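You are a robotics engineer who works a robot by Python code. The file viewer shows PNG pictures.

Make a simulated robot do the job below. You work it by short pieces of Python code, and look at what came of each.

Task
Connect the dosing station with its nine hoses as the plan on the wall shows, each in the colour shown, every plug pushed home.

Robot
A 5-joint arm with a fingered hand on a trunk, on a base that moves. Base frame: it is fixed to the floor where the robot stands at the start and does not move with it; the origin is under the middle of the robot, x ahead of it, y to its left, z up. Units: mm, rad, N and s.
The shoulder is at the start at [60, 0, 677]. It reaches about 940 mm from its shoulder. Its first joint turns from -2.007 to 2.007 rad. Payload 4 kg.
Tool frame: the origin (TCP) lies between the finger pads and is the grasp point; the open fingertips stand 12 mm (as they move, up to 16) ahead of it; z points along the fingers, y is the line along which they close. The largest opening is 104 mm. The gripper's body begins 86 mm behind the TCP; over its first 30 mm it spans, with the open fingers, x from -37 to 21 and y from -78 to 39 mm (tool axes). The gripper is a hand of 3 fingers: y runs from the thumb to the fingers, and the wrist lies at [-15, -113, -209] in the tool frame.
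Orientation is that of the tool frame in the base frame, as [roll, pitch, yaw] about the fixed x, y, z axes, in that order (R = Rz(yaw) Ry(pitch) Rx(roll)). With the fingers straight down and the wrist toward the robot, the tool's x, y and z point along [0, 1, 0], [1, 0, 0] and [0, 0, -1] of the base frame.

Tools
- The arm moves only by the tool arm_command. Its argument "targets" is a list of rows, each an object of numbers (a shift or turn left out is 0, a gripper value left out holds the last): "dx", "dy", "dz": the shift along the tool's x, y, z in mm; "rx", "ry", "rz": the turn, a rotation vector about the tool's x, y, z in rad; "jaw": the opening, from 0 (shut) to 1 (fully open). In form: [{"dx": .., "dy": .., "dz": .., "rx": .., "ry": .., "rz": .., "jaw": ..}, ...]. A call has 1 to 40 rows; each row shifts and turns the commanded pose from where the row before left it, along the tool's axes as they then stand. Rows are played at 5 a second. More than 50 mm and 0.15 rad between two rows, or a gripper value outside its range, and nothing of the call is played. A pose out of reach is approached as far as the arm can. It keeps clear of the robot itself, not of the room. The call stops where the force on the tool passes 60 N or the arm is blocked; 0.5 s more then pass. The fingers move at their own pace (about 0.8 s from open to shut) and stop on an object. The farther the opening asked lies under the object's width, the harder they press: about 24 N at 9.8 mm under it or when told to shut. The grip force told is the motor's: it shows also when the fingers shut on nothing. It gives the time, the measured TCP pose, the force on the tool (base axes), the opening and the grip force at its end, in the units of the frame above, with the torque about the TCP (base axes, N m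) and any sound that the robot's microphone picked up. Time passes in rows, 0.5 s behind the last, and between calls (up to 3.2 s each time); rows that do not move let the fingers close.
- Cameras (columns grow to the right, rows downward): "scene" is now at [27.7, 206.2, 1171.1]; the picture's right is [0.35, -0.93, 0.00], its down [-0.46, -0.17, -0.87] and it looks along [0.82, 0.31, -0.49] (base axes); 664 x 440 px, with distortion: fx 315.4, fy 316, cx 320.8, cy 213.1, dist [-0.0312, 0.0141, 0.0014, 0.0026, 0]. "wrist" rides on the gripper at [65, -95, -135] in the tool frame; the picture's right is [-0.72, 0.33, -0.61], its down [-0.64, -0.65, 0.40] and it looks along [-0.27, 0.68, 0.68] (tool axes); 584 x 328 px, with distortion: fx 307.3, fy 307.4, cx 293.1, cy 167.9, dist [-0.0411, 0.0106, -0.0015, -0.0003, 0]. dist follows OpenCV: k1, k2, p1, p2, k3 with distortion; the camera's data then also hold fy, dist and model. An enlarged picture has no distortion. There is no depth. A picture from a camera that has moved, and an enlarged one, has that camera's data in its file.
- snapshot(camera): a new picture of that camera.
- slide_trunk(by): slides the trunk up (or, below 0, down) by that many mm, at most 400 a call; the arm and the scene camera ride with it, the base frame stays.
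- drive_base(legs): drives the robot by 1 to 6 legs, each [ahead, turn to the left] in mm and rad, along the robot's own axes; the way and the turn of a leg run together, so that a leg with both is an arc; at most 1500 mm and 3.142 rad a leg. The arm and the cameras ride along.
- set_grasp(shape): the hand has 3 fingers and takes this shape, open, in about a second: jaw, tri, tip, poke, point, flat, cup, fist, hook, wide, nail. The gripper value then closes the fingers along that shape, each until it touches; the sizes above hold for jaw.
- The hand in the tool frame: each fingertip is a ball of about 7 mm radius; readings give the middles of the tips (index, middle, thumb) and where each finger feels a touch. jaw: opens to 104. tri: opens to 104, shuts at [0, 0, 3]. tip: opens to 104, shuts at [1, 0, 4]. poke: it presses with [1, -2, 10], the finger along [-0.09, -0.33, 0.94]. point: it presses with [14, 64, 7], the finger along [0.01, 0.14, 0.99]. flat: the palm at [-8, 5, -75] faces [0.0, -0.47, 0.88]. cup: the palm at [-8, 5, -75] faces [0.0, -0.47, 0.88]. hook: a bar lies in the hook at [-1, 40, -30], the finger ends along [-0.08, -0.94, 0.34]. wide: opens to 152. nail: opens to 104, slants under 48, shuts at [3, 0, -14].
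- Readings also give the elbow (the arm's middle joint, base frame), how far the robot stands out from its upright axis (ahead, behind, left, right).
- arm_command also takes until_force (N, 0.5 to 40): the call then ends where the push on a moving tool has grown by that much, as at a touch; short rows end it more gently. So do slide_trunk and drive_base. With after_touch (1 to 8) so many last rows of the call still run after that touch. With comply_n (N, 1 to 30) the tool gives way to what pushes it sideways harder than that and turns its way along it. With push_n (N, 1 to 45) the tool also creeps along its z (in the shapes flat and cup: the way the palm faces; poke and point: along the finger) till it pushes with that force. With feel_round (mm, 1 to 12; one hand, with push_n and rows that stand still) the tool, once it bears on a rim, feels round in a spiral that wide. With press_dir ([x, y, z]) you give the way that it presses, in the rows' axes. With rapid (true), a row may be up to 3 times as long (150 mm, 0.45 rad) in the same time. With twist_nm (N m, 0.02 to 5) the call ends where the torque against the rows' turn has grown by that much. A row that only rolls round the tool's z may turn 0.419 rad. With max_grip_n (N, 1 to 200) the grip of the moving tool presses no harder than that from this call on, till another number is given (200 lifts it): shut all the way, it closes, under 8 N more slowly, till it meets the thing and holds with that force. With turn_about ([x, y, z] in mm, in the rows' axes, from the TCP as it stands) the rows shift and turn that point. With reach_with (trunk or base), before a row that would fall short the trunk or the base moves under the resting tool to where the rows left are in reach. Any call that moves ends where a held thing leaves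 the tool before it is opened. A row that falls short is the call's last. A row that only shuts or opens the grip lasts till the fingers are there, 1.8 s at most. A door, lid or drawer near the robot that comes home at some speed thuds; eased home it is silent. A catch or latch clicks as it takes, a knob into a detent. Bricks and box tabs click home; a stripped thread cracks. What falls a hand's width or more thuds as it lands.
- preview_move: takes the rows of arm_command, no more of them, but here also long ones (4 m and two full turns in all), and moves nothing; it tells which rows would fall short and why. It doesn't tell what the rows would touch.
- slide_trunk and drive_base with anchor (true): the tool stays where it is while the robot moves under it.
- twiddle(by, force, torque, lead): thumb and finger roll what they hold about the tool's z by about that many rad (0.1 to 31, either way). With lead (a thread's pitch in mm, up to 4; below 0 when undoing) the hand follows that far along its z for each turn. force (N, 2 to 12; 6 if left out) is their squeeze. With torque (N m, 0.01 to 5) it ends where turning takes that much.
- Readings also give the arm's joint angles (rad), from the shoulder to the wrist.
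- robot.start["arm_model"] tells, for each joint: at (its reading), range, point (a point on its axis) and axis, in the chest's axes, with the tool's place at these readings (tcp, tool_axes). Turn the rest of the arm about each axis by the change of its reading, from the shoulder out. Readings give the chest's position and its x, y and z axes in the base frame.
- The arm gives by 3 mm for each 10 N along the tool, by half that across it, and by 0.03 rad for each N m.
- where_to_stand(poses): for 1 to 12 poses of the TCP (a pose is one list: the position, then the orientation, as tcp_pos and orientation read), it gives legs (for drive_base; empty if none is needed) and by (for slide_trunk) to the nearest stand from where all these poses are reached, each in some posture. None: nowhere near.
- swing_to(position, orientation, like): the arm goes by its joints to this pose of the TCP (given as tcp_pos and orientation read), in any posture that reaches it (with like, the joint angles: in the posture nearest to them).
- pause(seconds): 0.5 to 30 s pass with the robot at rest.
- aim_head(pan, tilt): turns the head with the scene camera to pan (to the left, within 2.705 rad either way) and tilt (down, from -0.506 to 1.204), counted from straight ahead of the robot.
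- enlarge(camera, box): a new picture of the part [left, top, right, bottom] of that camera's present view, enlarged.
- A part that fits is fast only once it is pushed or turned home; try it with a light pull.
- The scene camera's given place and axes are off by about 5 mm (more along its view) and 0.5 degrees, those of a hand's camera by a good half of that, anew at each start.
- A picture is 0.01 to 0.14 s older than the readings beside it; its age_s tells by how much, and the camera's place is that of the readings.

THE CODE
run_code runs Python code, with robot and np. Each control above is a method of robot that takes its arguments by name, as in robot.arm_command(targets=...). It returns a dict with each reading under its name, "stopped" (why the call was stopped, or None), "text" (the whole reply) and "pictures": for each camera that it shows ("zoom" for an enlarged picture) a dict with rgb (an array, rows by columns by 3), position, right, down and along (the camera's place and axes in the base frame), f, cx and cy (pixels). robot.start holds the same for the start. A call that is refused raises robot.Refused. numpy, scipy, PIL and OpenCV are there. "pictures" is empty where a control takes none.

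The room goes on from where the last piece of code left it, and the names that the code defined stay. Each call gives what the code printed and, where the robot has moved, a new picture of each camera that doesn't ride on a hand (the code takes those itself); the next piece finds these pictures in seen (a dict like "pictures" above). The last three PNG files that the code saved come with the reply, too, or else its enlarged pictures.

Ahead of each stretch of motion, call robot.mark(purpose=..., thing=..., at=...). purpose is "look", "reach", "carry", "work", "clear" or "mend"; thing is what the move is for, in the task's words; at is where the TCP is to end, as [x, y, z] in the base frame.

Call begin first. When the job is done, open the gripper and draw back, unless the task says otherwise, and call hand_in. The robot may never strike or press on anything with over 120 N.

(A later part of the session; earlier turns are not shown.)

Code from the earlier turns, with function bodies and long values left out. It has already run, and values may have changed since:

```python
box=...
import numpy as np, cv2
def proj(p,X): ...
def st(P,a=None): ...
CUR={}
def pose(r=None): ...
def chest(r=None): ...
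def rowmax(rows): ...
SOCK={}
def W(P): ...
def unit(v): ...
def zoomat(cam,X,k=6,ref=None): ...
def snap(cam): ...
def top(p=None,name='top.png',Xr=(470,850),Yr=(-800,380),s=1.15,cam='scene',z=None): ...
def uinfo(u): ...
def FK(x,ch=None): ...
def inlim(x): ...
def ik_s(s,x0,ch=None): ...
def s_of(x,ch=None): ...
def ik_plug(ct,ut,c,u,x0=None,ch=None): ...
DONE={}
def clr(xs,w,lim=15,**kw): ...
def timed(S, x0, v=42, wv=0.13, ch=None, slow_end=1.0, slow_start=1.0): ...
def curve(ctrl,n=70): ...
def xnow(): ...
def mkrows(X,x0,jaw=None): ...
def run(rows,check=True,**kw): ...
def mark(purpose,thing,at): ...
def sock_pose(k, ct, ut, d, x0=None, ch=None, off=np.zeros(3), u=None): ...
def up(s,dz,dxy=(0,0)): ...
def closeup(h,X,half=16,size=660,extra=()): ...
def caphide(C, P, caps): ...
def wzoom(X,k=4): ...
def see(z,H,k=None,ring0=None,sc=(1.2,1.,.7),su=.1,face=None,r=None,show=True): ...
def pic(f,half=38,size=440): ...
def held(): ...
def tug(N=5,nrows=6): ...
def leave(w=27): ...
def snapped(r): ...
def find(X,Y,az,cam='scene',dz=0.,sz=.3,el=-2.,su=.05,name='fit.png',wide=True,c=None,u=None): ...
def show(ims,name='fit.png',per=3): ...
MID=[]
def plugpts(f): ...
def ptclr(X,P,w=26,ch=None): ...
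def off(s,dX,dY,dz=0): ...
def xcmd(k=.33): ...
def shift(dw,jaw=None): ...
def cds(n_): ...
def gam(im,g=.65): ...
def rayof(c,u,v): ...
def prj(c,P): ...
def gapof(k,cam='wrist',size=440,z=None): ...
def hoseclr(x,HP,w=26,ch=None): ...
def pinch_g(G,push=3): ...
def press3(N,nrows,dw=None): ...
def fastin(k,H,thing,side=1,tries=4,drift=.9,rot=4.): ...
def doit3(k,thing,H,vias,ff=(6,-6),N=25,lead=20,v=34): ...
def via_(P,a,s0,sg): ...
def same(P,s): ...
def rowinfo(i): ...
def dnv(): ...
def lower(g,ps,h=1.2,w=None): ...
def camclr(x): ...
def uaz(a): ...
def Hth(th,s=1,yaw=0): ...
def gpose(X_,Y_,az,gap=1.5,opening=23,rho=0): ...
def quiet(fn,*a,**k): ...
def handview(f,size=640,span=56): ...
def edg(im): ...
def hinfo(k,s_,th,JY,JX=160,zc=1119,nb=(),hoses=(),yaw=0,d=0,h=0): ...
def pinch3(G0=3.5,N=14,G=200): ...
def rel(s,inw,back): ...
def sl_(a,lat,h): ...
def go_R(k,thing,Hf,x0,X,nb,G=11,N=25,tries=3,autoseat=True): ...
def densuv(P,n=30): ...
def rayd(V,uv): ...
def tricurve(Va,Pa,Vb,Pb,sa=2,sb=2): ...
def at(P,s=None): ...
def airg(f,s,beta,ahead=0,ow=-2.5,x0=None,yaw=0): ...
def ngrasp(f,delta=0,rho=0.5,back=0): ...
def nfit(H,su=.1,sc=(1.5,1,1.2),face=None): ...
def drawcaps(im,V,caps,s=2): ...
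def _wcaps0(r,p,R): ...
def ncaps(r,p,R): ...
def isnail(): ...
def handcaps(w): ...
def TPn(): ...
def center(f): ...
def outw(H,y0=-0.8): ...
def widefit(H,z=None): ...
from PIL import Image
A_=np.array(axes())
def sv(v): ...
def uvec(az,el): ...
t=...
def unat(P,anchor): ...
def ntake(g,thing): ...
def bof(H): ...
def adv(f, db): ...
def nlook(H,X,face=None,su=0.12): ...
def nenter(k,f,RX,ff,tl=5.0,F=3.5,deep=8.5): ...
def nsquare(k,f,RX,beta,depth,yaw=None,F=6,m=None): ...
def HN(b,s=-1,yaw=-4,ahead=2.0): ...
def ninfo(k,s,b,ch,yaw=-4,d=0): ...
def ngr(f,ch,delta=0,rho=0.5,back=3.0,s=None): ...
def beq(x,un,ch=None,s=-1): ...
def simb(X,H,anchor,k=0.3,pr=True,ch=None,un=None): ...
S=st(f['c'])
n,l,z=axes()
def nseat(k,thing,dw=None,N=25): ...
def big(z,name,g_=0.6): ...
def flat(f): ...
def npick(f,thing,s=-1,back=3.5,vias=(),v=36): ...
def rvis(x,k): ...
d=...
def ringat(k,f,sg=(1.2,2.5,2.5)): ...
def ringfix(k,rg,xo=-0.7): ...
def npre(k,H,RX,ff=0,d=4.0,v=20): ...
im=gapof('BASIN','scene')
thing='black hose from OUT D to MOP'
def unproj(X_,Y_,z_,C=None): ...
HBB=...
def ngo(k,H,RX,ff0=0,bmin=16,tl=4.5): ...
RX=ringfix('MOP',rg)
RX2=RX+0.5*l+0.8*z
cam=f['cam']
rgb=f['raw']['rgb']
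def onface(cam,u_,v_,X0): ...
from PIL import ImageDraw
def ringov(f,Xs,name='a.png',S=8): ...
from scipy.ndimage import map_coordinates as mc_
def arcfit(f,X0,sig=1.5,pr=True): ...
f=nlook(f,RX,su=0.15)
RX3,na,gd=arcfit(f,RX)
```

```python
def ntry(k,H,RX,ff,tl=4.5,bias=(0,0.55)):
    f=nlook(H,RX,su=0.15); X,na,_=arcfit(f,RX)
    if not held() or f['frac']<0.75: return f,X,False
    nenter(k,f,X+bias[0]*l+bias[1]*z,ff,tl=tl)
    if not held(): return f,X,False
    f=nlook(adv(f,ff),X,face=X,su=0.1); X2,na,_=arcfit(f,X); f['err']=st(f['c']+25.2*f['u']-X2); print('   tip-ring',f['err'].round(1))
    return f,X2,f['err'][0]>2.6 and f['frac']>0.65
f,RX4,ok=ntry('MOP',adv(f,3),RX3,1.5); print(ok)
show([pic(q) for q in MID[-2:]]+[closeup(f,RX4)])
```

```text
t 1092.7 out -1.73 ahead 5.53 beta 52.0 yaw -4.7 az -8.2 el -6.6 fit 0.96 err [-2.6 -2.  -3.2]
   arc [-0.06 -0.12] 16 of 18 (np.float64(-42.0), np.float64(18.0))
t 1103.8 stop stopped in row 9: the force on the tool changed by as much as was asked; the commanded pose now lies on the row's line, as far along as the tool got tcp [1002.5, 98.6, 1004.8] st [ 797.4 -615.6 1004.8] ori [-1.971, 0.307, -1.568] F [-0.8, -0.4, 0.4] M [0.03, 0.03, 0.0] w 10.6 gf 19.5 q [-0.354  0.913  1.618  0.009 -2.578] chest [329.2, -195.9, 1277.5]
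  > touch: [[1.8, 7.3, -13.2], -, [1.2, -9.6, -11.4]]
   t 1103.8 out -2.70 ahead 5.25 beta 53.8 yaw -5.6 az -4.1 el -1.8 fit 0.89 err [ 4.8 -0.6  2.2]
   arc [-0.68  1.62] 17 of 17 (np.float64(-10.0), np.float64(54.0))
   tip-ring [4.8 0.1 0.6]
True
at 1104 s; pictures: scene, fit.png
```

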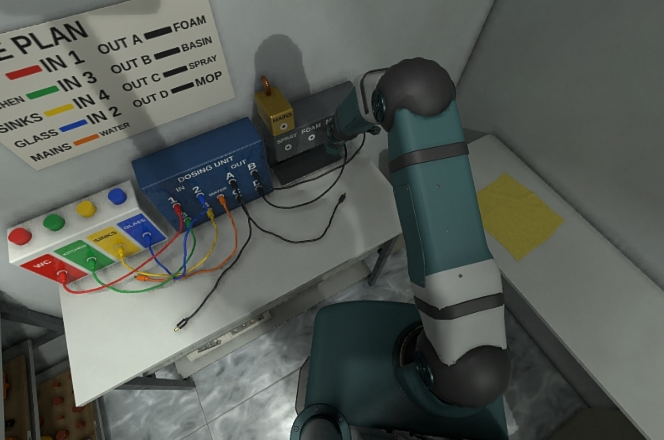

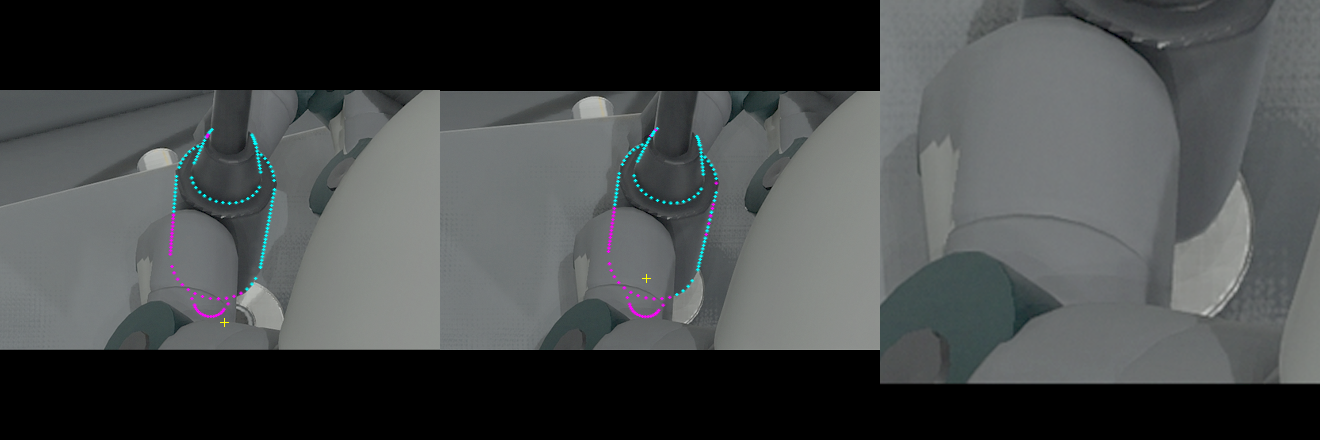

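```python
lat=f['u']-n*(f['u']@n)
ok=nseat('MOP',thing,dw=20*lat)
print(ok)
f=nlook(f,RX4,face=RX4); show([pic(f)])
```

```text
t 1105.7 stop None tcp [1015.1, 105.9, 1002.9] st [ 811.5 -618.9 1002.9] ori [-1.978, 0.31, -1.567] F [-6.7, -24.3, -4.3] M [0.08, -0.06, 0.31] w 10.5 gf 23.7 q [-0.36   0.951  1.545  0.052 -2.573] chest [329.5, -197.9, 1278.4]
  > mean force: [-6.62, -14.22, -2.39]
  > touch: [[2.0, 7.3, -14.0], -, [5.0, -7.2, -18.3]]
   tips [4.1, 10.2, -15.1] [6.0, -11.4, -18.0] mid [-8.8, -3.0, -58.5]
side [ -0.  -13.1  -4.3]
t 1107.5 stop None tcp [1022.5, 110.3, 1000.1] st [ 819.9 -620.8 1000.1] ori [-1.976, 0.308, -1.568] F [0.5, -22.6, -7.0] M [0.2, -0.13, 0.39] w 7.9 gf 24.2 q [-0.358  0.972  1.504  0.068 -2.576] chest [330.3, -197.1, 1278.5]
  > mean force: [-7.73, -24.16, -3.61]
  > touch: [[3.3, 5.5, -18.5], -, [3.6, -5.5, -19.9]]
   tips [5.2, 7.8, -15.6] [7.3, -10.2, -17.7] mid [-8.8, -3.0, -58.5]
side [ -0.  -16.8  -7. ]
t 1109.0 stop None tcp [1024.0, 110.4, 999.7] st [ 821.1 -621.7  999.7] ori [-1.974, 0.307, -1.568] F [-12.2, -28.3, -6.2] M [0.23, -0.24, 0.38] w 7.9 gf 23.6 q [-0.358  0.983  1.491  0.073 -2.576] chest [329.4, -197.7, 1278.8]
  > mean force: [-9.98, -26.36, -5.83]
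  > touch: [[1.1, 6.4, -16.4], [-2.3, 1.2, -33.6], [5.6, -6.0, -20.9]]
   tips [4.6, 7.0, -16.4] [7.8, -10.1, -18.6] mid [-8.8, -3.0, -58.5]
NO SNAP
False
   t 1109.0 out -2.50 ahead 4.84 beta 49.9 yaw -8.9 az -2.1 el 2.7 fit 0.27 err [27.1 -3.8 -3.5]
at 1109 s; pictures: scene, fit.png
```

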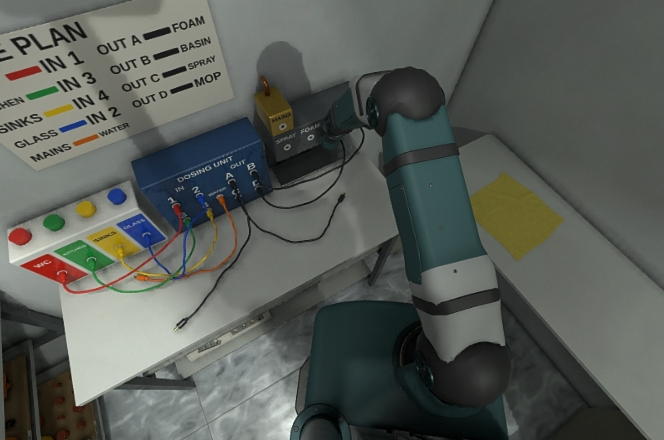

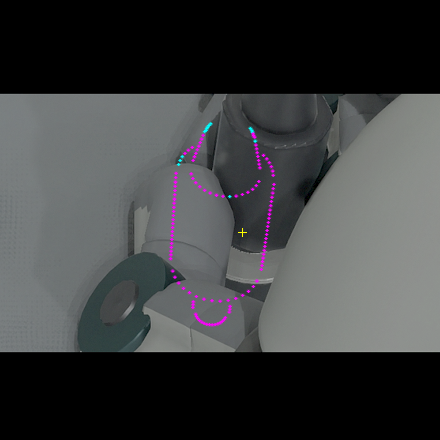

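```python
print(CUR['text'])
zw=wzoom(SOCK['MOP']-14*n,3); big(zw,'b.png')
zs=zoomat('scene',SOCK['MOP']-12*n,6); big(zs,'a.png')
```

```text
t: 1109.0
tcp_pos: [1024.0, 110.4, 999.7]
orientation: [-1.974, 0.307, -1.568]
force: [-12.2, -28.3, -6.2]
mean force: [-9.98, -26.36, -5.83]
wrist_torque: [0.23, -0.24, 0.38]
width: 7.9
gripper_force: 23.6
shape: nail
fingertips: [[4.6, 7.0, -16.4], [-8.8, -3.0, -58.5], [7.8, -10.1, -18.6]]
touch: [[1.1, 6.4, -16.4], [-2.3, 1.2, -33.6], [5.6, -6.0, -20.9]]
joint angles: [-0.358, 0.983, 0.0, 1.491, 0.0, 0.073, -2.576]
elbow: [658.7, -42.6, 1435.2]
joints allow a turn about the tool's z of: [0.0, 0.0]
trunk travel left (down, up): [-791.0, 199.0]
robot x, y, heading: [330.3, -196.1, 0.128]
stands out: [733.0, 286.0, 326.0, 326.0]
chest position: [329.4, -197.7, 1278.8]
chest axes: [[0.9917, 0.1287, 0.0011], [-0.1287, 0.9917, 0.0027], [-0.0007, -0.0028, 1.0]]
head pan, tilt: [0.11, 1.059]
at 1109 s; pictures: b.png, a.png
```

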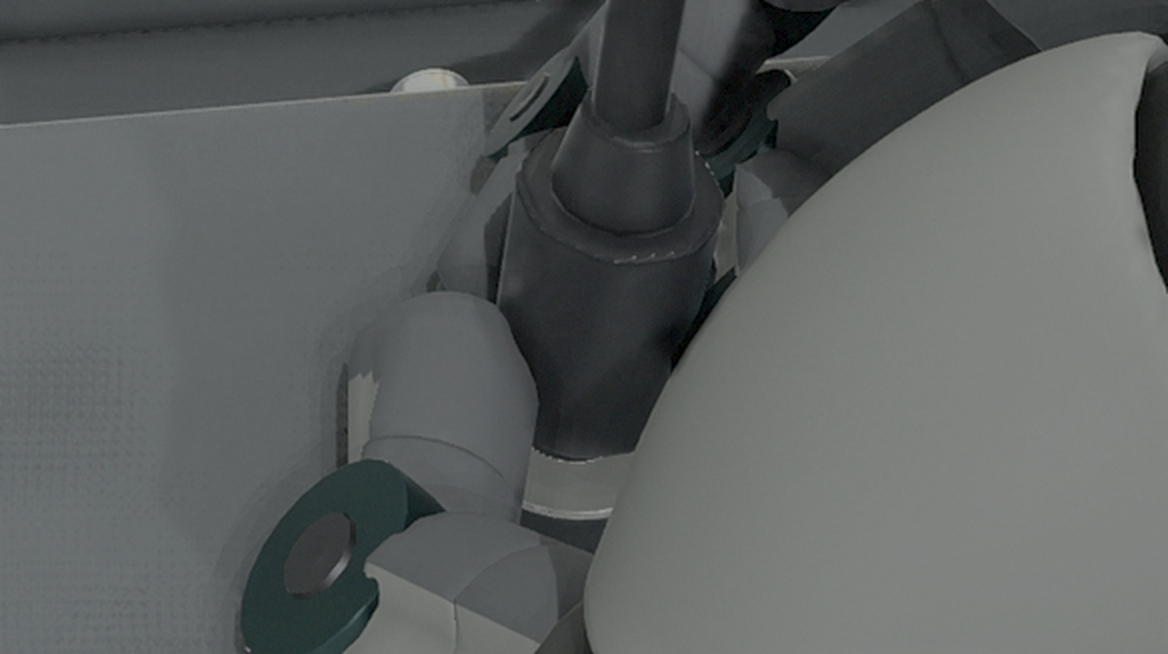

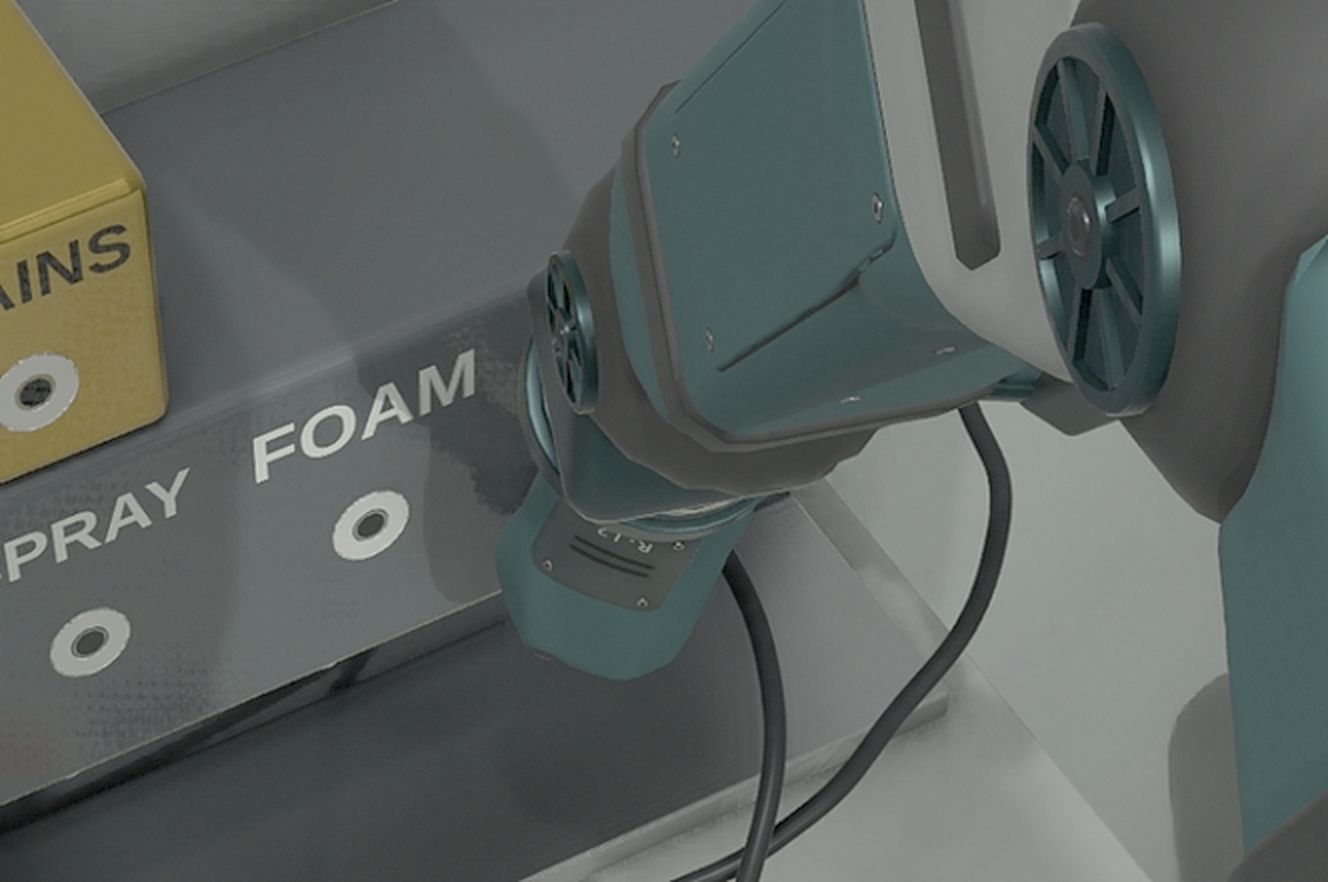

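```python
p,R=pose(); mark('mend',thing,p-12*n)
rows=shift(-3*n); rows[0]['jaw']=0.27
r2=shift(-7*n+2.5*l+1.5*z)
r=run(rows+[{}]+r2,False)
print(cds('inbore'))
p,R=pose(); Hb=dict(ct=R.T@(RX4-(25.2-6)*n-p),ut=R.T@n)
zw=wzoom(RX4-16*n,4)
f=see(zw,Hb,None,sc=(3,2,2),su=0.08,face=RX4); print(st(f['c']+25.2*f['u']-RX4).round(1),outw(f)); X_,na,_=arcfit(f,RX4); print(st(f['c']+25.2*f['u']-X_).round(1))
show([pic(f)])
```

```text
t 1110.1 stop None tcp [1018.3, 111.9, 1002.1] st [ 818.  -616.7 1002.1] ori [-1.971, 0.313, -1.568] F [-10.2, -7.8, -0.3] M [0.33, -0.35, -0.15] w 35.5 gf 2.0 q [-0.358  0.965  1.52   0.054 -2.571] chest [327.9, -196.0, 1278.5]
  > touch: [[-2.5, 21.7, -7.2], -, [-0.8, -38.8, -12.1]]
inbore: pose C0 unpack_seque =>p, R; None =>best; axes C0 0 [] =>n; gap 2 - gap, gap 2 + build_tuple3 get_iter for_iter =>gp; SOCK k [] 11.8 gp + n * - W build_list0 (0, 0, -0.7) list_extend C1 + =>c; 0 None import_name =>io; 0 None import_name =>contextlib; contextlib .redirect_stdout io .StringIO C0 C1 before_with =>so; aim k dict R .T c, p - @ R .T n @ ('ct', 'ut') C2 nb copy pop_jump_if_ H 'ut' [] 0 [] 0 bool(>) pop_jump_if_ k jump_forward None SOCK k [] (2.5, 1.2, 1.0) 0.06 ('face', 'sc', 'su') C6 =>f; None None None C2 best pop_jump_if_ f 'inl' [] 0 [] best 0 [] 'inl' [] 0 [] bool(>) pop_jump_if_ jump_backwar f so .getvalue C0 build_tuple2 =>best; jump_backwar end_for print best 1 [] '' ('end',) C2 best 0 [] return_value push_exc_inf with_except_ pop_jump_if_ reraise pop_except jump_backwar copy pop_except reraise 


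in hand [  7.65  -2.56 -27.28] beta 51.0 yaw -7.3 az -2.6 el 1.2 inl [112] 0.98
[7.5 1.9 1.8] out -4.14 ahead -11.00 beta 51.0 yaw -7.3
   arc [ 2.17 -0.28] 25 of 27 (np.float64(-6.0), np.float64(90.0))
[ 7.5 -0.3  2. ]
at 1110 s; pictures: scene, fit.png
```

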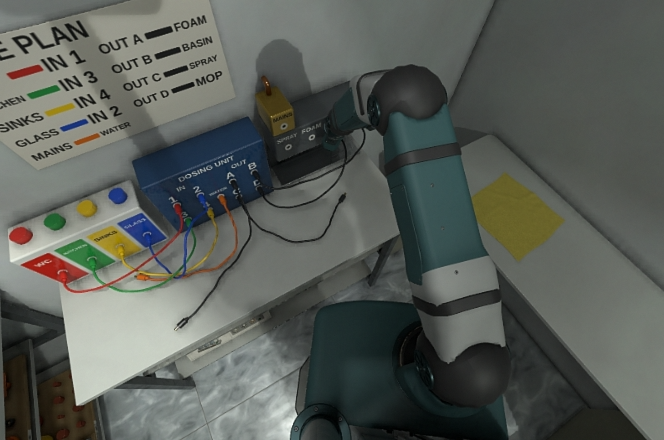

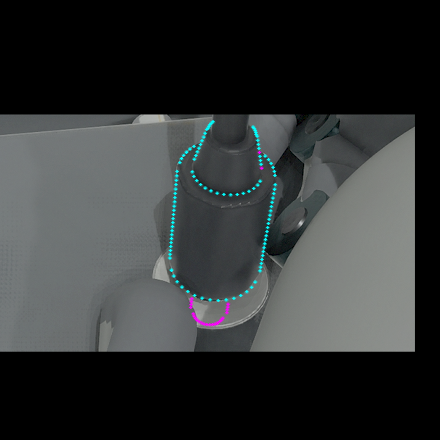

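```python
def neckH(beta,ahead=20.5,out=-0.3,y0=-1.0,yaw=0):
    ut=Hth(beta,-1,yaw)['ut']; n_=unit(np.cross(ut,[0,1,0])); n_*=np.sign(n_[2])
    return dict(ct=TPn()+np.array([0,y0,0])+ahead*ut+out*n_,ut=ut)
x0=xcmd(); ch=chest(); cP=RX4-(25.2-7.0)*n+0.3*z
X=[]; x=x0
for b_,ah,ou in ((52,-2,-3),(50,7,-1.5),(44,14,-0.5),(38,18.5,-0.3),(33,20.5,-0.3)):
    H=neckH(b_,ah,ou); x,e=ik_plug(H['ct'],H['ut'],cP,n,x,ch); assert e<.1 and inlim(x); X.append(x)
rows=mkrows(X,x0,27); print(rowmax(rows),clr(X,27,10),[hoseclr(X[-1],HBB,27)[0]])
mark('mend',thing,FK(X[-1])[0]); run(rows,False)
zw=wzoom(RX4-20*n,4)
f=see(zw,H,None,sc=(3,2,2),su=0.08,face=RX4); print(outw(f)); X_,na,_=arcfit(f,RX4); print(st(f['c']+25.2*f['u']-X_).round(1))
show([pic(f)])
```

```text
(np.float64(10.805969488990096), np.float64(0.1360376996766839)) {'disp': (6.1, 'tprox', 0)} [(48.5, 'tprox')]
t 1111.0 stop stopped in row 3: the held thing left the tool; the commanded pose is now the measured one tcp [1018.1, 105.8, 1007.3] st [ 813.6 -621.1 1007.3] ori [-1.891, 0.356, -1.556] F [-1.4, 0.8, 1.6] M [0.03, 0.06, -0.04] w 29.8 gf 0.1 q [-0.351  0.942  1.6   -0.093 -2.564] chest [329.0, -193.6, 1278.1]
  > touch: [-, [-4.0, 4.3, -26.7], -]
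  > stopped in row 3: the held thing left the tool; the commanded pose is now the measured one
in hand [-14.08  -1.34  -2.05] beta 33.0 yaw 1.0 az 16.7 el 6.8 inl [17] 0.35
out 1.24 ahead 21.46 beta 33.0 yaw 1.0
   arc [1.02 1.29] 9 of 22 (np.float64(-22.0), np.float64(66.0))
[33.8  6.7  6.6]
at 1111 s; pictures: scene, fit.png
```

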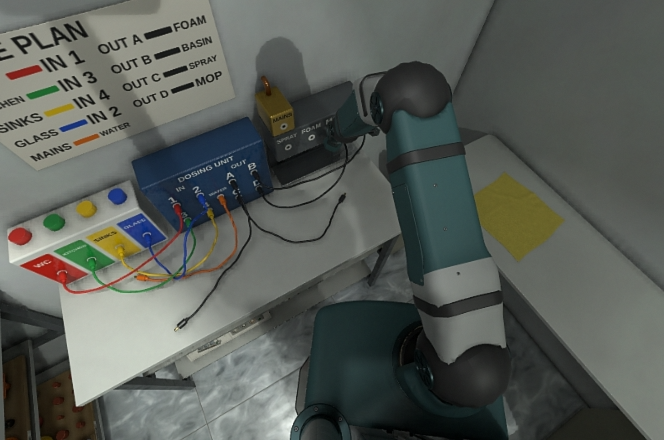

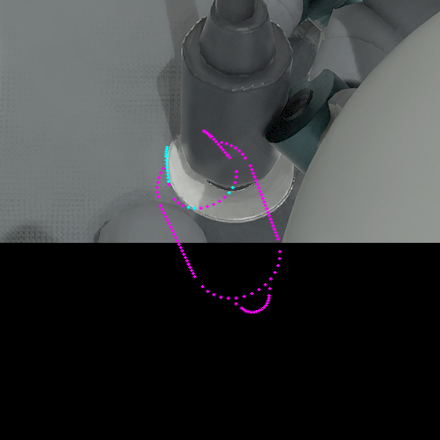

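```python
def borefit(RXe,depth=7):
    p,R=pose(); Hb=dict(ct=R.T@(RXe-(25.2-depth)*n-p),ut=R.T@n)
    zw=wzoom(RXe-20*n,4); f=see(zw,Hb,None,sc=(3,2,2),su=0.08,face=RXe,show=False); X_,na,_=arcfit(f,RXe)
    f['err']=st(f['c']+25.2*f['u']-X_); f['ring']=dict(X=X_,n=99,of=0,pts=np.zeros((0,3))); print('  ',outw(f),uinfo(f['u']),f['inl'],round(f['frac'],2),'tip-ring',f['err'].round(1)); return f
f=borefit(RX4)
x0=xnow(); ch=chest(); cP=f['c'].copy(); uP=unit(f['u']+n)
X=[]; x=x0; b0=bof(f); ah0=float((f['ct']-TPn())@f['ut'])
for a,ou in ((0.2,-1.0),(0.45,-0.3),(0.7,-0.3),(0.9,-0.3),(1,-0.3)):
    H=neckH(b0+(33-b0)*a,ah0+(20.5-ah0)*a,ou,yaw=np.degrees(np.arcsin(f['ut'][1]))*(1-a)); x,e=ik_plug(H['ct'],H['ut'],cP,unit(f['u']*(1-a)+uP*a),x,ch); assert e<.1 and inlim(x); X.append(x)
rows=mkrows(X,x0,27); print(rowmax(rows),clr(X,27,10),[st(FK(x)[0]).round(1).tolist() for x in X])
show([pic(f)])
```

```text
arc [2.24 0.62] 22 of 24 (np.float64(2.0), np.float64(90.0))
   out -6.18 ahead -12.86 beta 49.0 yaw -3.5 az 0.2 el 3.6 [105] 0.91 tip-ring [ 6.  -0.5  2.6]
(np.float64(8.089254803563657), np.float64(0.0925784333167802)) {'disp': (5.6, 'tprox', 0)} [[808.1, -616.4, 1008.2], [800.1, -616.3, 1007.4], [792.1, -616.8, 1006.4], [785.7, -617.1, 1005.7], [782.4, -617.2, 1005.3]]
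at 1111 s; pictures: fit.png
```

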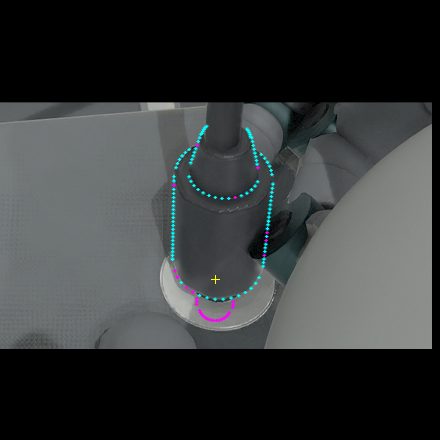

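```python
_borefit=borefit
def borefit(RXe,depth=7.5):
    f=_borefit(RXe,depth); X_=f['ring']['X']; v=unit(f['c']-f['cam'].C); mouth=f['c']+(25.2-0.5*f['err'][0])*f['u']; e=st(mouth-X_)[1:]-[0,0.2]; vv=st(v)[1:]
    d=-0.85*(e@vv)/(vv@vv); f['c']=f['c']+d*v; p,R=f['pose']; f['ct']=R.T@(f['c']-p); f['err']=st(f['c']+25.2*f['u']-X_); print('   slid %.1f'%d,outw(f,y0=f['ct'][1]),'y %.1f'%f['ct'][1],f['err'].round(1)); return f
f=borefit(RX4)
x0=xnow(); cP=f['c'].copy(); uP=unit(f['u']+n)
X=[]; x=x0; b0=bof(f); ah0=float((f['ct']-TPn())@f['ut'])
for a,ou in ((0.2,-1.0),(0.45,-0.3),(0.7,-0.3),(0.9,-0.3),(1,-0.3)):
    H=neckH(b0+(33-b0)*a,ah0+(20.5-ah0)*a,ou,yaw=np.degrees(np.arcsin(f['ut'][1]))*(1-a)); x,e=ik_plug(H['ct'],H['ut'],cP,unit(f['u']*(1-a)+uP*a),x,ch); assert e<.1 and inlim(x); X.append(x)
mark('mend',thing,FK(X[-1])[0]); run(mkrows(X,x0,27),False)
f=borefit(RX4); show([pic(f)])
```

```text
arc [2.24 0.62] 22 of 24 (np.float64(2.0), np.float64(90.0))
   out -6.23 ahead -12.86 beta 48.9 yaw -3.5 az 0.3 el 3.6 [106] 0.91 tip-ring [ 6.1 -0.4  2.5]
   slid 2.9 out -4.86 ahead -6.53 beta 48.9 yaw -3.5 y 4.2 [8.4 0.1 0.7]
t 1113.4 stop None tcp [995.2, 90.9, 1003.0] st [ 786.8 -616.2 1003. ] ori [-2.163, 0.379, -1.905] F [0.2, -0.2, 0.5] M [0.01, 0.05, 0.04] w 27.1 gf 0.1 q [-0.356  0.911  1.553  0.178 -2.258] chest [329.1, -193.8, 1278.0]
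   arc [ 1.26 -2.2 ] 4 of 7 (np.float64(-14.0), np.float64(78.0))
   out 0.64 ahead 18.27 beta 33.2 yaw -1.3 az -0.3 el 2.7 [75] 0.97 tip-ring [7.2 0.6 3.8]
   slid 4.7 out 1.79 ahead 20.66 beta 33.2 yaw -1.3 y 0.8 [10.9  0.9  0.9]
at 1113 s; pictures: scene, fit.png
```

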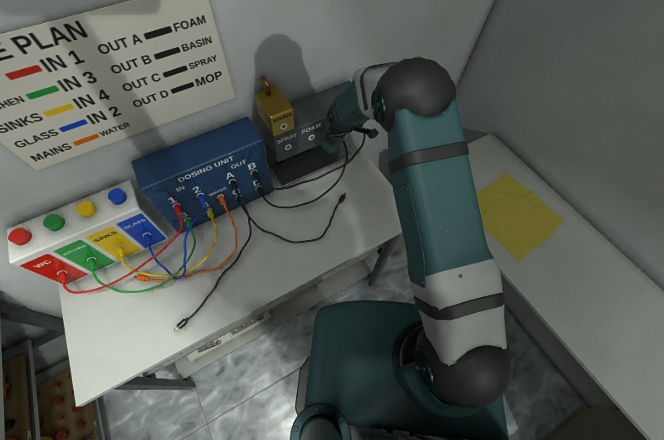

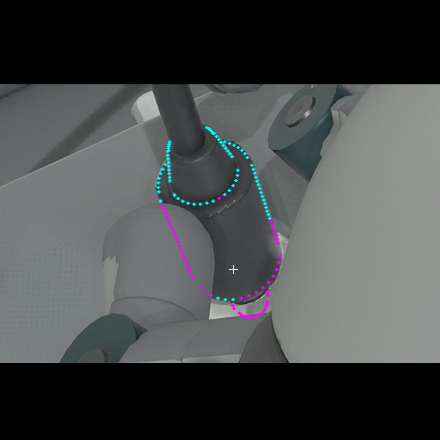

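```python
p,R=pose(); ut=f['ut']; no=unit(np.cross(ut,[0,1,0])); no*=np.sign(no[2])
rows=shift(R@(1.1*no-0.3*ut))+[dict(jaw=0.0),{}]
r=run(rows,False,max_grip_n=20); print((A_@np.array(r['force'])).round(1))
f=_borefit(RX4+2.2*l+0.6*z); show([pic(f)])
```

```text
t 1115.8 stop None tcp [994.8, 88.5, 1002.5] st [ 784.8 -617.7 1002.5] ori [-2.16, 0.379, -1.904] F [-1.2, -1.0, -1.0] M [0.03, -0.02, -0.03] w 1.9 gf 9.0 q [-0.354  0.909  1.555  0.176 -2.258] chest [329.0, -193.9, 1278.0]
  > mean force: [-0.2, -1.04, 0.37]
  > touch: [[2.4, 2.0, -12.6], -, [1.2, -5.4, -13.1]]
[-1.6  0.1 -1. ]
   arc: none 3
   out 0.46 ahead 20.01 beta 32.9 yaw 1.9 az 1.9 el 0.6 [33] 0.89 tip-ring [ 7.5 -2.2  1.2]
at 1116 s; pictures: scene, fit.png
```

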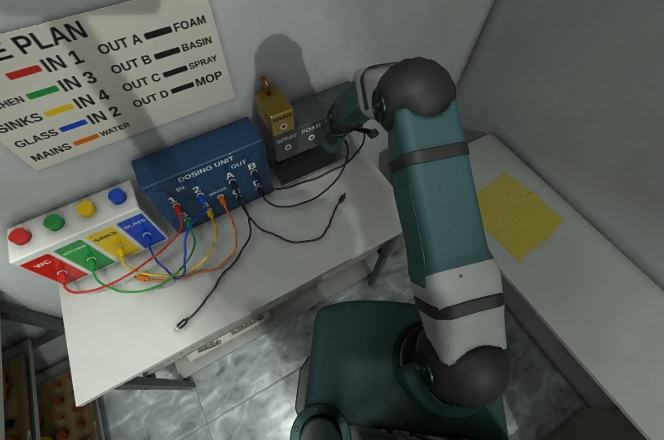

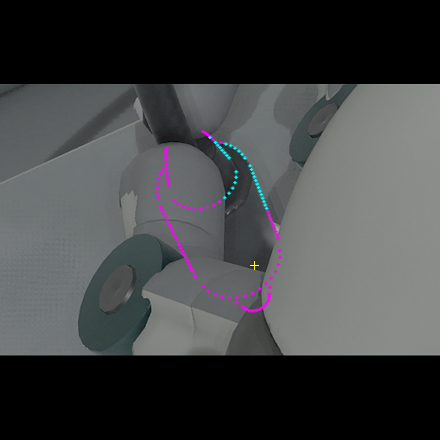

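```python
mark('work',thing,SOCK['MOP']-30*n)
r=press3(22,7); print(snapped(r),(A_@np.array(r['force'])).round(1))
f=_borefit(RX4+1.0*l+0.6*z,10); show([pic(f)])
```

```text
t 1117.8 stop None tcp [999.8, 92.8, 999.9] st [ 791.4 -618.   999.9] ori [-2.168, 0.378, -1.908] F [-11.3, -17.9, 0.8] M [0.09, -0.07, 0.17] w 3.0 gf 24.5 q [-0.36   0.935  1.51   0.204 -2.253] chest [328.0, -196.8, 1278.0]
  > mean force: [-8.83, -11.27, 0.06]
  > touch: [[0.3, -0.2, -11.2], -, [2.7, -7.0, -16.6]]
  > heard: snap
   tips [3.0, 6.0, -15.0] [2.7, -11.6, -15.8] mid [-9.5, -2.0, -59.2]
True [-20.5  -5.3   0.8]
   arc: none 3
   out -1.70 ahead 20.41 beta 33.4 yaw -0.4 az 0.0 el 1.4 [34] 0.89 tip-ring [11.1  2.1  2.3]
at 1118 s; pictures: scene, fit.png
```

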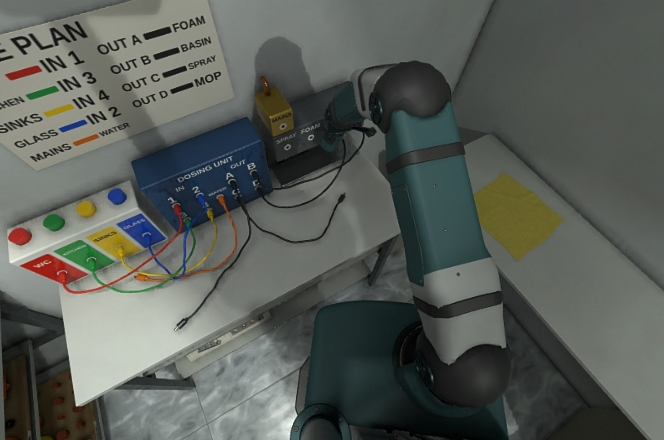

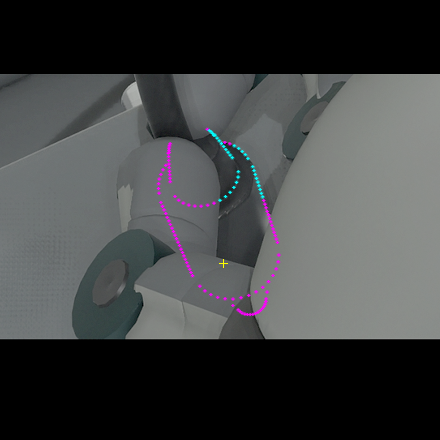

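```python
tug(4,7)
mark('clear',thing,pose()[0]); run([dict(jaw=0.25)],False); DONE['MOP']=thing
ps=snap('scene')
f=find(673,-567,-65,'scene',name=None); show([pic(f)])
top(Xr=(450,850),Yr=(-780,-200),s=2.1,p=ps)
```

```text
t 1119.7 stop None tcp [995.5, 89.6, 1002.4] st [ 786.1 -617.3 1002.4] ori [-2.162, 0.381, -1.909] F [2.4, 3.7, -0.2] M [0.0, 0.03, -0.07] w 0.0 gf 18.8 q [-0.354  0.913  1.55   0.175 -2.257] chest [329.1, -195.1, 1279.3]
  > mean force: [1.29, -0.19, -0.05]
  > touch: [[0.6, 0.5, -9.1], -, [-1.0, -6.3, -12.0]]
   tips [3.9, 5.4, -13.2] [3.5, -10.2, -14.4] mid [-9.1, -3.5, -56.7]
    pull 4.3
t 1121.2 stop None tcp [995.9, 88.7, 1003.1] st [ 785.8 -618.3 1003.1] ori [-2.16, 0.381, -1.906] F [-0.3, -0.2, -0.6] M [-0.02, 0.01, -0.04] w 26.1 gf 0.0 q [-0.353  0.913  1.55   0.178 -2.258] chest [328.8, -195.6, 1279.3]
  > mean force: [0.21, 0.54, -0.2]
plug [ 672.  -565.9  829.7] az -58.7 el -1.8 [143] 0.97 shift [-1.   1.1  0. ]
at 1121 s; pictures: scene, fit.png, top.png
```

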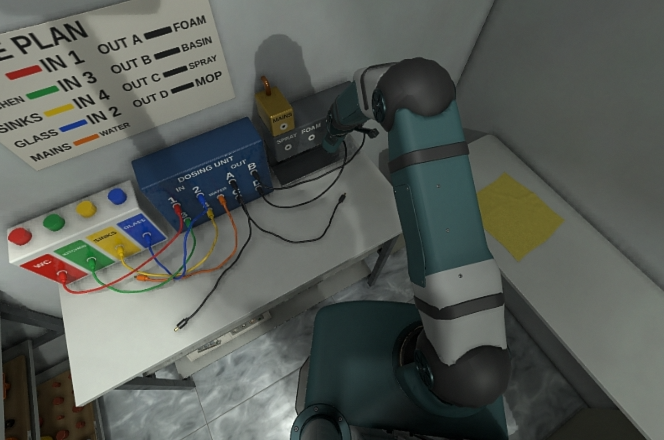

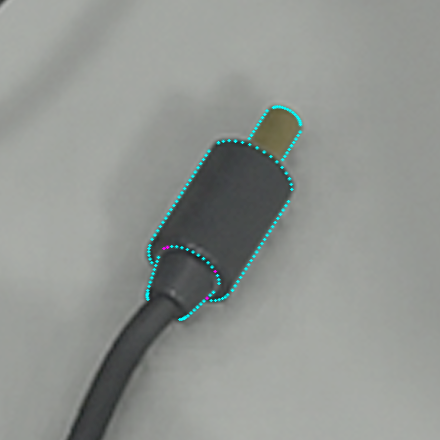

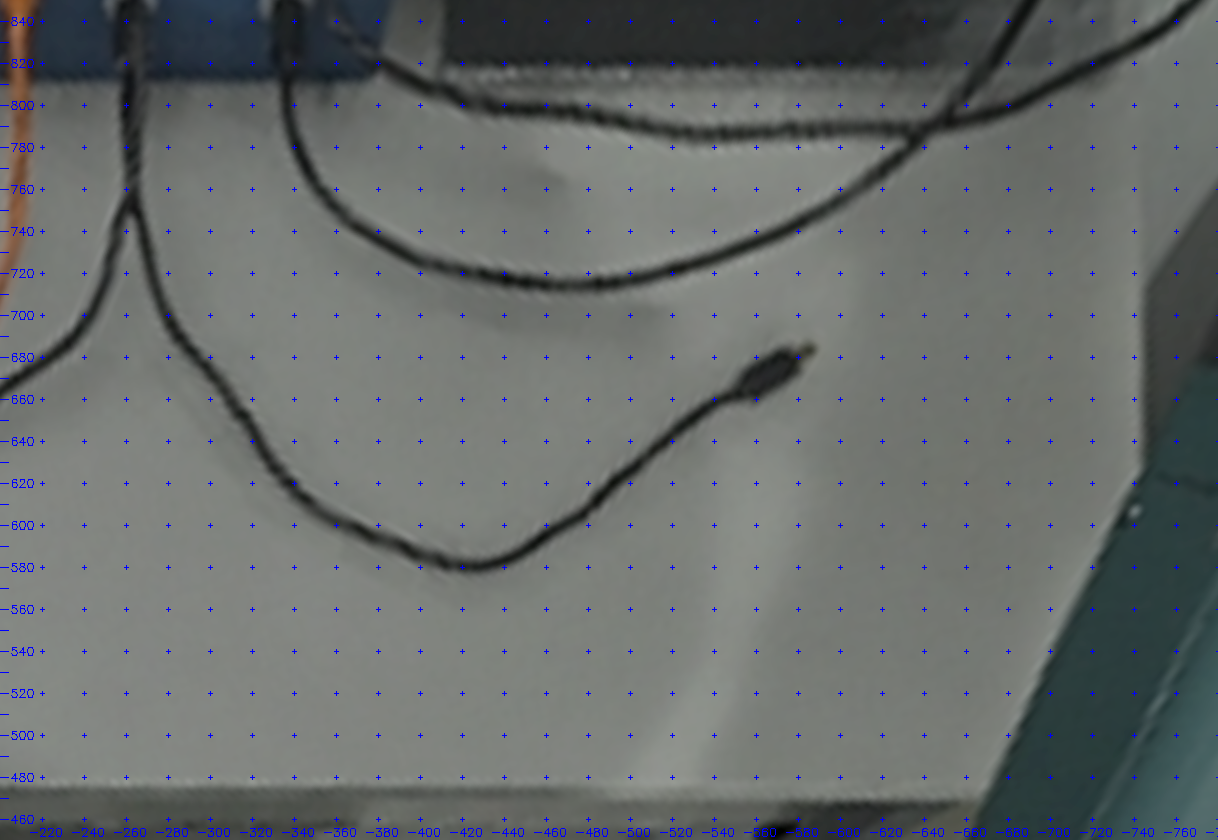

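```python
HDM=np.array([[778,-330,881],unproj(760,-350,876),unproj(735,-382,870),unproj(720,-430,868),unproj(715,-475,875),unproj(725,-530,895),unproj(745,-585,920),unproj(790,-645,957),unproj(845,-690,995),[778,-610,1011]]); print(HDM.round(0))
for dl in (0,-10,-20):
    g=ngr(flat(f),chest(),delta=dl,s=-1); print(dl,g['x'].round(2),g['beta'],g['ok'],hoseclr(g['x'],HDM,27),hoseclr(g['x'],HBB,27)[0],clr([g['x']],27,30))
for P,az in (((630,-560),-70),((600,-550),-75),((580,-540),-80)):
    g=ngr(dict(c=W([*P,829.7]),u=uvec(az,0)),chest(),s=-1); print(P,g['x'].round(2),g['beta'],hoseclr(g['x'],HDM,27)[0],hoseclr(g['x'],HBB,27)[0])
```

```text
[[ 778. -330.  881.]
 [ 732. -344.  876.]
 [ 712. -375.  870.]
 [ 699. -421.  868.]
 [ 690. -462.  875.]
 [ 688. -508.  895.]
 [ 692. -549.  920.]
 [ 709. -586.  957.]
 [ 729. -605.  995.]
 [ 778. -610. 1011.]]
0 [-0.36  1.36  1.84 -1.15 -1.15] 53.7 True [(10.8, 'palm'), (18.0, 'm1'), (27.7, 'prox')] (61.8, 'palm') {'table': (-0.9, 'tprox', 0)}
-10 [-0.34  1.25  1.84 -0.82 -0.87] 35.8 True [(-5.9, 'palm'), (12.6, 'm1'), (15.1, 'prox')] (40.8, 'palm') {'table': (-0.4, 'tprox', 0)}
-20 [-0.33  1.22  1.81 -0.65 -0.63] 24.2 True [(-11.3, 'palm'), (15.1, 'prox'), (17.3, 'm1')] (30.0, 'palm') {'table': (-0.7, 'tprox', 0)}
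(630, -560) [-0.33  1.24  1.96 -0.92 -0.85] 34.9 (31.2, 'palm') (74.8, 'palm')
(600, -550) [-0.32  1.21  2.04 -0.91 -0.73] 28.7 (55.0, 'palm') (96.4, 'palm')
(580, -540) [-0.32  1.19  2.09 -0.9  -0.61] 23.1 (67.8, 'prox') (110.9, 'palm')
at 1121 s; pictures: none, as the robot has not moved
```

```python
thing='black hose from OUT C to SPRAY'; k='SPRAY'
fC=flat(f); g=ngr(fC,chest(),delta=-5,back=3.0,s=-1); sg=s_of(g['x']); print(g['beta'],sg[3:],outw(g))
x0,s0,s1=leave()
ctrl=[s0,s1,np.r_[W([715,-590,1085]),2.5,-1.9],np.r_[W([600,-560,1040]),2.25,-1.3],np.r_[off(sg,-75,5,110)[:3],sg[3:]],off(sg,-55,5,30),off(sg,-22,3,20)]
X=timed(curve(ctrl,110),x0,v=40,wv=0.14); print(len(X),all(inlim(x) for x in X),clr(X,27,15))
print([ (hoseclr(x,HDM,27)[0][0],hoseclr(x,HBB,27)[0][0]) for x in X])
for dx,dz in ((-22,20),(-10,18),(-4,14),(0,8),(0,0)):
    x=ik_s(off(sg,dx,0,dz),g['x']); print(dx,dz,hoseclr(x,HDM,27)[0],ptclr([x],plugpts(fC),27))
```

```text
43.5 [ 2.183 -0.998] out -0.92 ahead 2.40 beta 43.5 yaw -0.0
18 True {'plug MOP': (9.2, 'ttip', 0)}
[(9.1, 50.3), (15.9, 57.1), (35.0, 75.0), (55.5, 94.1), (69.8, 104.6), (79.5, 111.5), (89.3, 116.8), (100.5, 120.8), (109.3, 123.3), (112.0, 121.9), (102.1, 112.6), (79.0, 94.9), (58.1, 81.4), (41.2, 75.6), (29.5, 74.7), (22.7, 70.4), (18.8, 61.8), (15.3, 58.4)]
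-22 20 (15.6, 'm1') (4.1, 'tip', 0)
-10 18 (5.5, 'm1') (5.6, 'tip', 0)
-4 14 (0.9, 'palm') (6.2, 'tip', 0)
0 8 (-2.0, 'palm') (5.6, 'ttip', 0)
0 0 (0.2, 'palm') (4.1, 'ttip', 0)
at 1121 s; pictures: none, as the robot has not moved
```

```python
mark('reach',thing,sg[:3]); run(mkrows(X,x0,27),False)
f2=find(672,-566,-59,'wrist',name=None)
im=gapof('MOP','scene')
pw=snap('wrist'); Image.fromarray(gam(pw['rgb'],0.75) if not isinstance(gam(pw['rgb']),Image.Image) else np.array(gam(pw['rgb'],0.75))).resize((1168,656),Image.LANCZOS).save('c.png'); show([pic(f2)])
```

```text
t 1125.2 stop None tcp [864.6, 34.7, 840.5] st [ 653.2 -567.6  840.5] ori [3.128, 0.756, 2.773] F [0.4, 0.2, -0.4] M [0.0, -0.03, 0.04] w 26.2 gf 0.1 q [-0.347  1.227  1.967 -1.009 -0.995] chest [328.8, -195.6, 1279.3]
plug [ 670.5 -565.3  829.7] az -58.9 el 0.3 [129] 0.98 shift [-1.5  0.7 -0. ]
MOP gap to SOCK 0.7 to ring 1.0 [98] 0.99 ring [0.3 0.3 0.5] 63 63
at 1125 s; pictures: scene, c.png, fit.png
```

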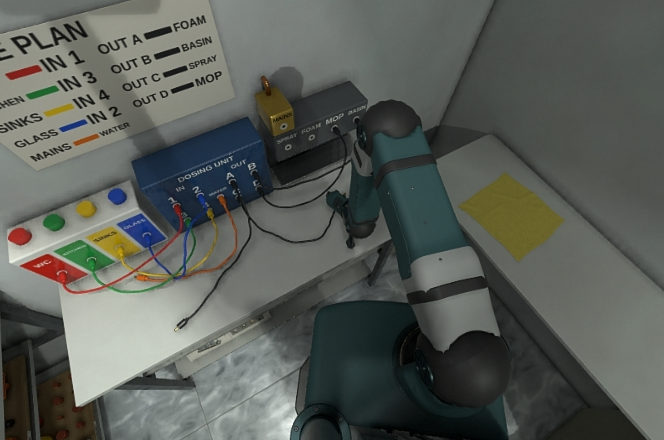

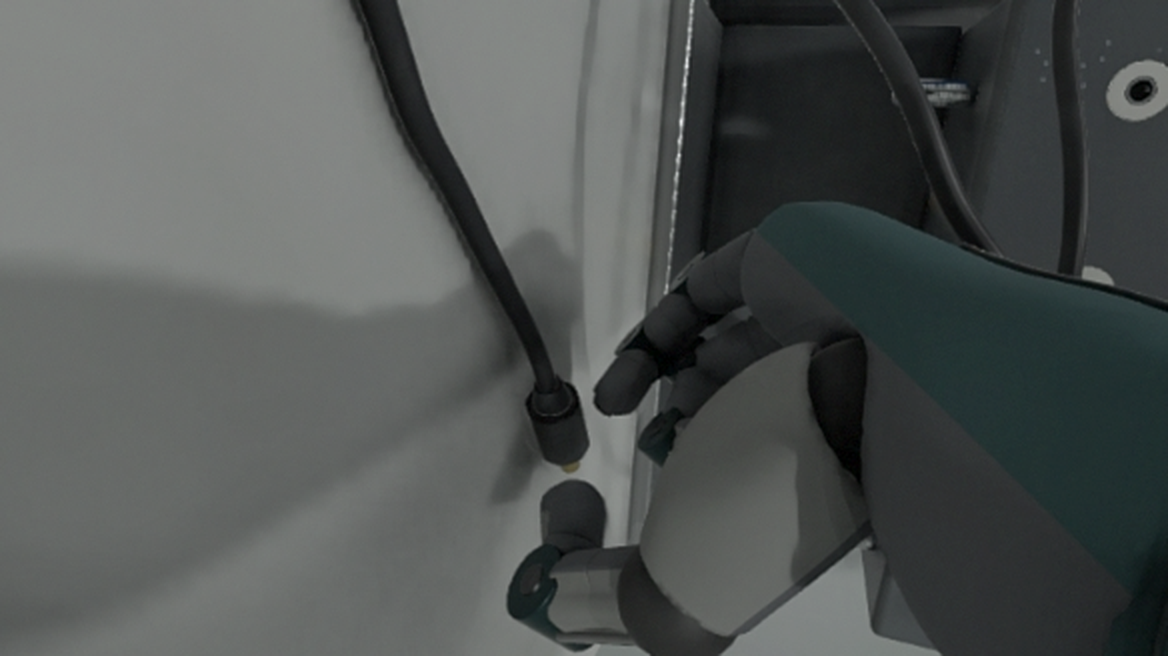

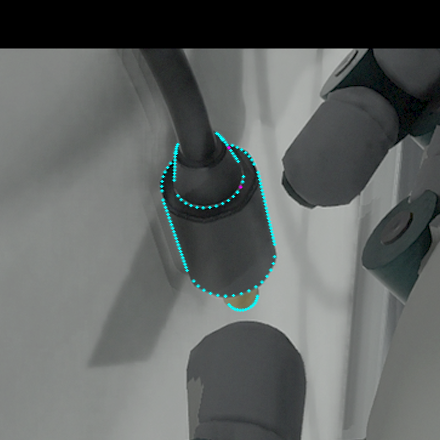

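```python
g=ngr(flat(f2),chest(),delta=-5,back=3.0,s=-1); sg=s_of(g['x'])
x0=xcmd(); s0=s_of(x0)
X=timed(curve([s0,off(sg,-3,0,21),up(sg,14),up(sg,-1.5)],40),x0,v=7,wv=0.1); print(len(X),ptclr(X,plugpts(flat(f2)),27))
mark('reach',thing,sg[:3])
r=run(mkrows(X,x0),False,until_force=3.0)
print(st(pose()[0]-sg[:3]).round(1))
assert abs(st(pose()[0]-sg[:3])).max()<4
run([{},{},dict(jaw=0.0),{}],False,push_n=3.5,press_dir=dnv(),max_grip_n=6)
Nn=nfit(g,su=0.1); print(outw(Nn),Nn['frac'],st(Nn['c']).round(1),uinfo(Nn['u'])); show([pic(Nn)])
```

```text
10 (4.1, 'ttip', 8)
t 1127.7 stop None tcp [885.2, 44.9, 818.8] st [ 675.1 -574.3  818.8] ori [3.128, 0.756, 2.773] F [0.3, 0.1, -0.4] M [0.02, 0.01, 0.02] w 26.5 gf 0.2 q [-0.347  1.293  1.852 -0.96  -0.995] chest [328.7, -195.6, 1279.3]
  > touch: [[6.0, 15.7, -5.5], -, [7.8, -15.9, -8.1]]
[ 1.  -1.7 -2. ]
t 1129.0 stop None tcp [886.5, 46.0, 819.4] st [ 676.8 -574.4  819.4] ori [3.126, 0.757, 2.77] F [-0.3, 1.8, 7.3] M [0.08, 0.07, -0.01] w 14.1 gf 4.7 q [-0.347  1.293  1.848 -0.962 -0.993] chest [328.2, -194.6, 1277.8]
  > mean force: [0.29, 0.47, 4.0]
  > touch: [[5.1, 8.0, -7.2], -, [4.7, -9.9, -13.7]]
in hand [  0.5    0.03 -12.66] beta 41.8 yaw 4.3 az -59.7 el 1.8 inl [97] 0.91
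out -0.95 ahead 1.47 beta 41.8 yaw 4.3 0.9065420560747663 [ 671.4 -567.4  829.7] az -59.7 el 1.8
at 1129 s; pictures: scene, fit.png
```

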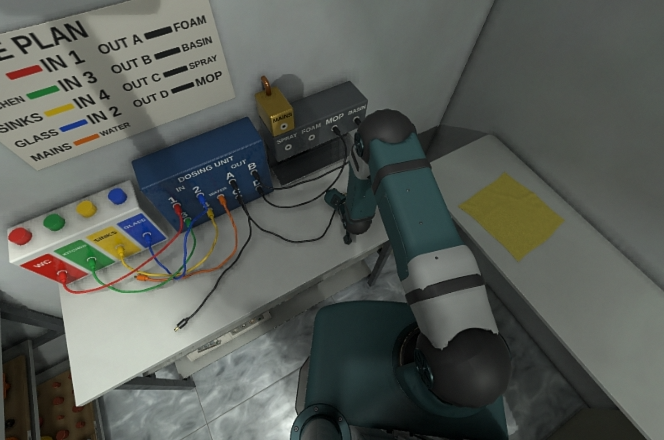

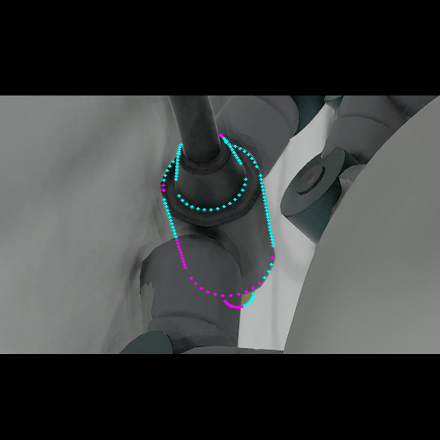

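```python
x0=xcmd(); sg=s_of(x0); b=36
for pit,j7 in ((2.45,-2.2),(2.3,-2.25),(2.3,-2.4),(2.2,-2.3)):
    for P in ([776,-421,1014],[776,-415,1010]):
        x=ik_s(np.r_[W(P),pit,j7],np.array([-.6,.8,1.8,-.2,-2.3])); print(pit,j7,P,rvis(x,'SPRAY'),rvis(x,'FOAM')[0],clr([x],10,25),[beq(x,uvec(a_,e_)) for a_,e_ in ((-10,45),(-30,40),(0,30))],hoseclr(x,HBB,10)[0])
for b in (28,34,40):
    H=HN(b,-1,-3,2); xs,e=sock_pose('SPRAY',H['ct'],H['ut'],17.5,x); print(b,s_of(xs)[3:].round(2),[beq(xs,uvec(a_,e_)) for a_,e_ in ((-10,45),(-30,40),(0,30))],rvis(xs,'FOAM'),ninfo('SPRAY',-1,b,chest()) is None)
```

```text
2.45 -2.2 [776, -421, 1014] (64, array([238., 271.])) 40 {} [(25, 0.79), (42, 0.68), (32, 0.93)] (33.7, 'prox')
2.45 -2.2 [776, -415, 1010] (64, array([229., 280.])) 30 {} [(26, 0.78), (43, 0.67), (33, 0.92)] (28.2, 'prox')
2.3 -2.25 [776, -421, 1014] (64, array([234., 261.])) 64 {} [(35, 0.83), (52, 0.74), (41, 0.95)] (28.3, 'prox')
2.3 -2.25 [776, -415, 1010] (64, array([225., 270.])) 49 {} [(35, 0.83), (52, 0.74), (41, 0.95)] (22.9, 'prox')
2.3 -2.4 [776, -421, 1014] (64, array([228., 256.])) 64 {} [(43, 0.78), (62, 0.7), (47, 0.92)] (25.9, 'prox')
2.3 -2.4 [776, -415, 1010] (64, array([218., 263.])) 64 {} [(44, 0.77), (63, 0.69), (48, 0.92)] (20.6, 'prox')
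2.2 -2.3 [776, -421, 1014] (64, array([231., 254.])) 64 {} [(42, 0.85), (58, 0.78), (47, 0.97)] (25.0, 'prox')
2.2 -2.3 [776, -415, 1010] (64, array([222., 262.])) 64 {} [(42, 0.85), (59, 0.77), (47, 0.97)] (19.3, 'prox')
SPRAY -1 28 [-0.6   0.95  1.4   0.45 -1.96] True roll 42 {'disp': (6.1, 'm2'), 'mains': (7.2, 'wrist')}
28 [ 2.79 -1.95] [(-6, 0.8), (8, 0.66), (4, 0.93)] (10, array([189., 344.])) False
SPRAY -1 34 [-0.6   0.92  1.48  0.32 -2.04] True roll 44 {'disp': (8.6, 'm2'), 'mains': (13.5, 'thenar')}
34 [ 2.71 -2.03] [(2, 0.79), (17, 0.65), (11, 0.92)] (24, array([179., 333.])) False
SPRAY -1 40 [-0.6   0.9   1.56  0.19 -2.12] True roll 47 {'disp': (11.1, 'm2'), 'mains': (17.3, 'thenar')}
40 [ 2.64 -2.11] [(9, 0.77), (25, 0.65), (18, 0.91)] (37, array([169., 321.])) False
at 1129 s; pictures: none, as the robot has not moved
```

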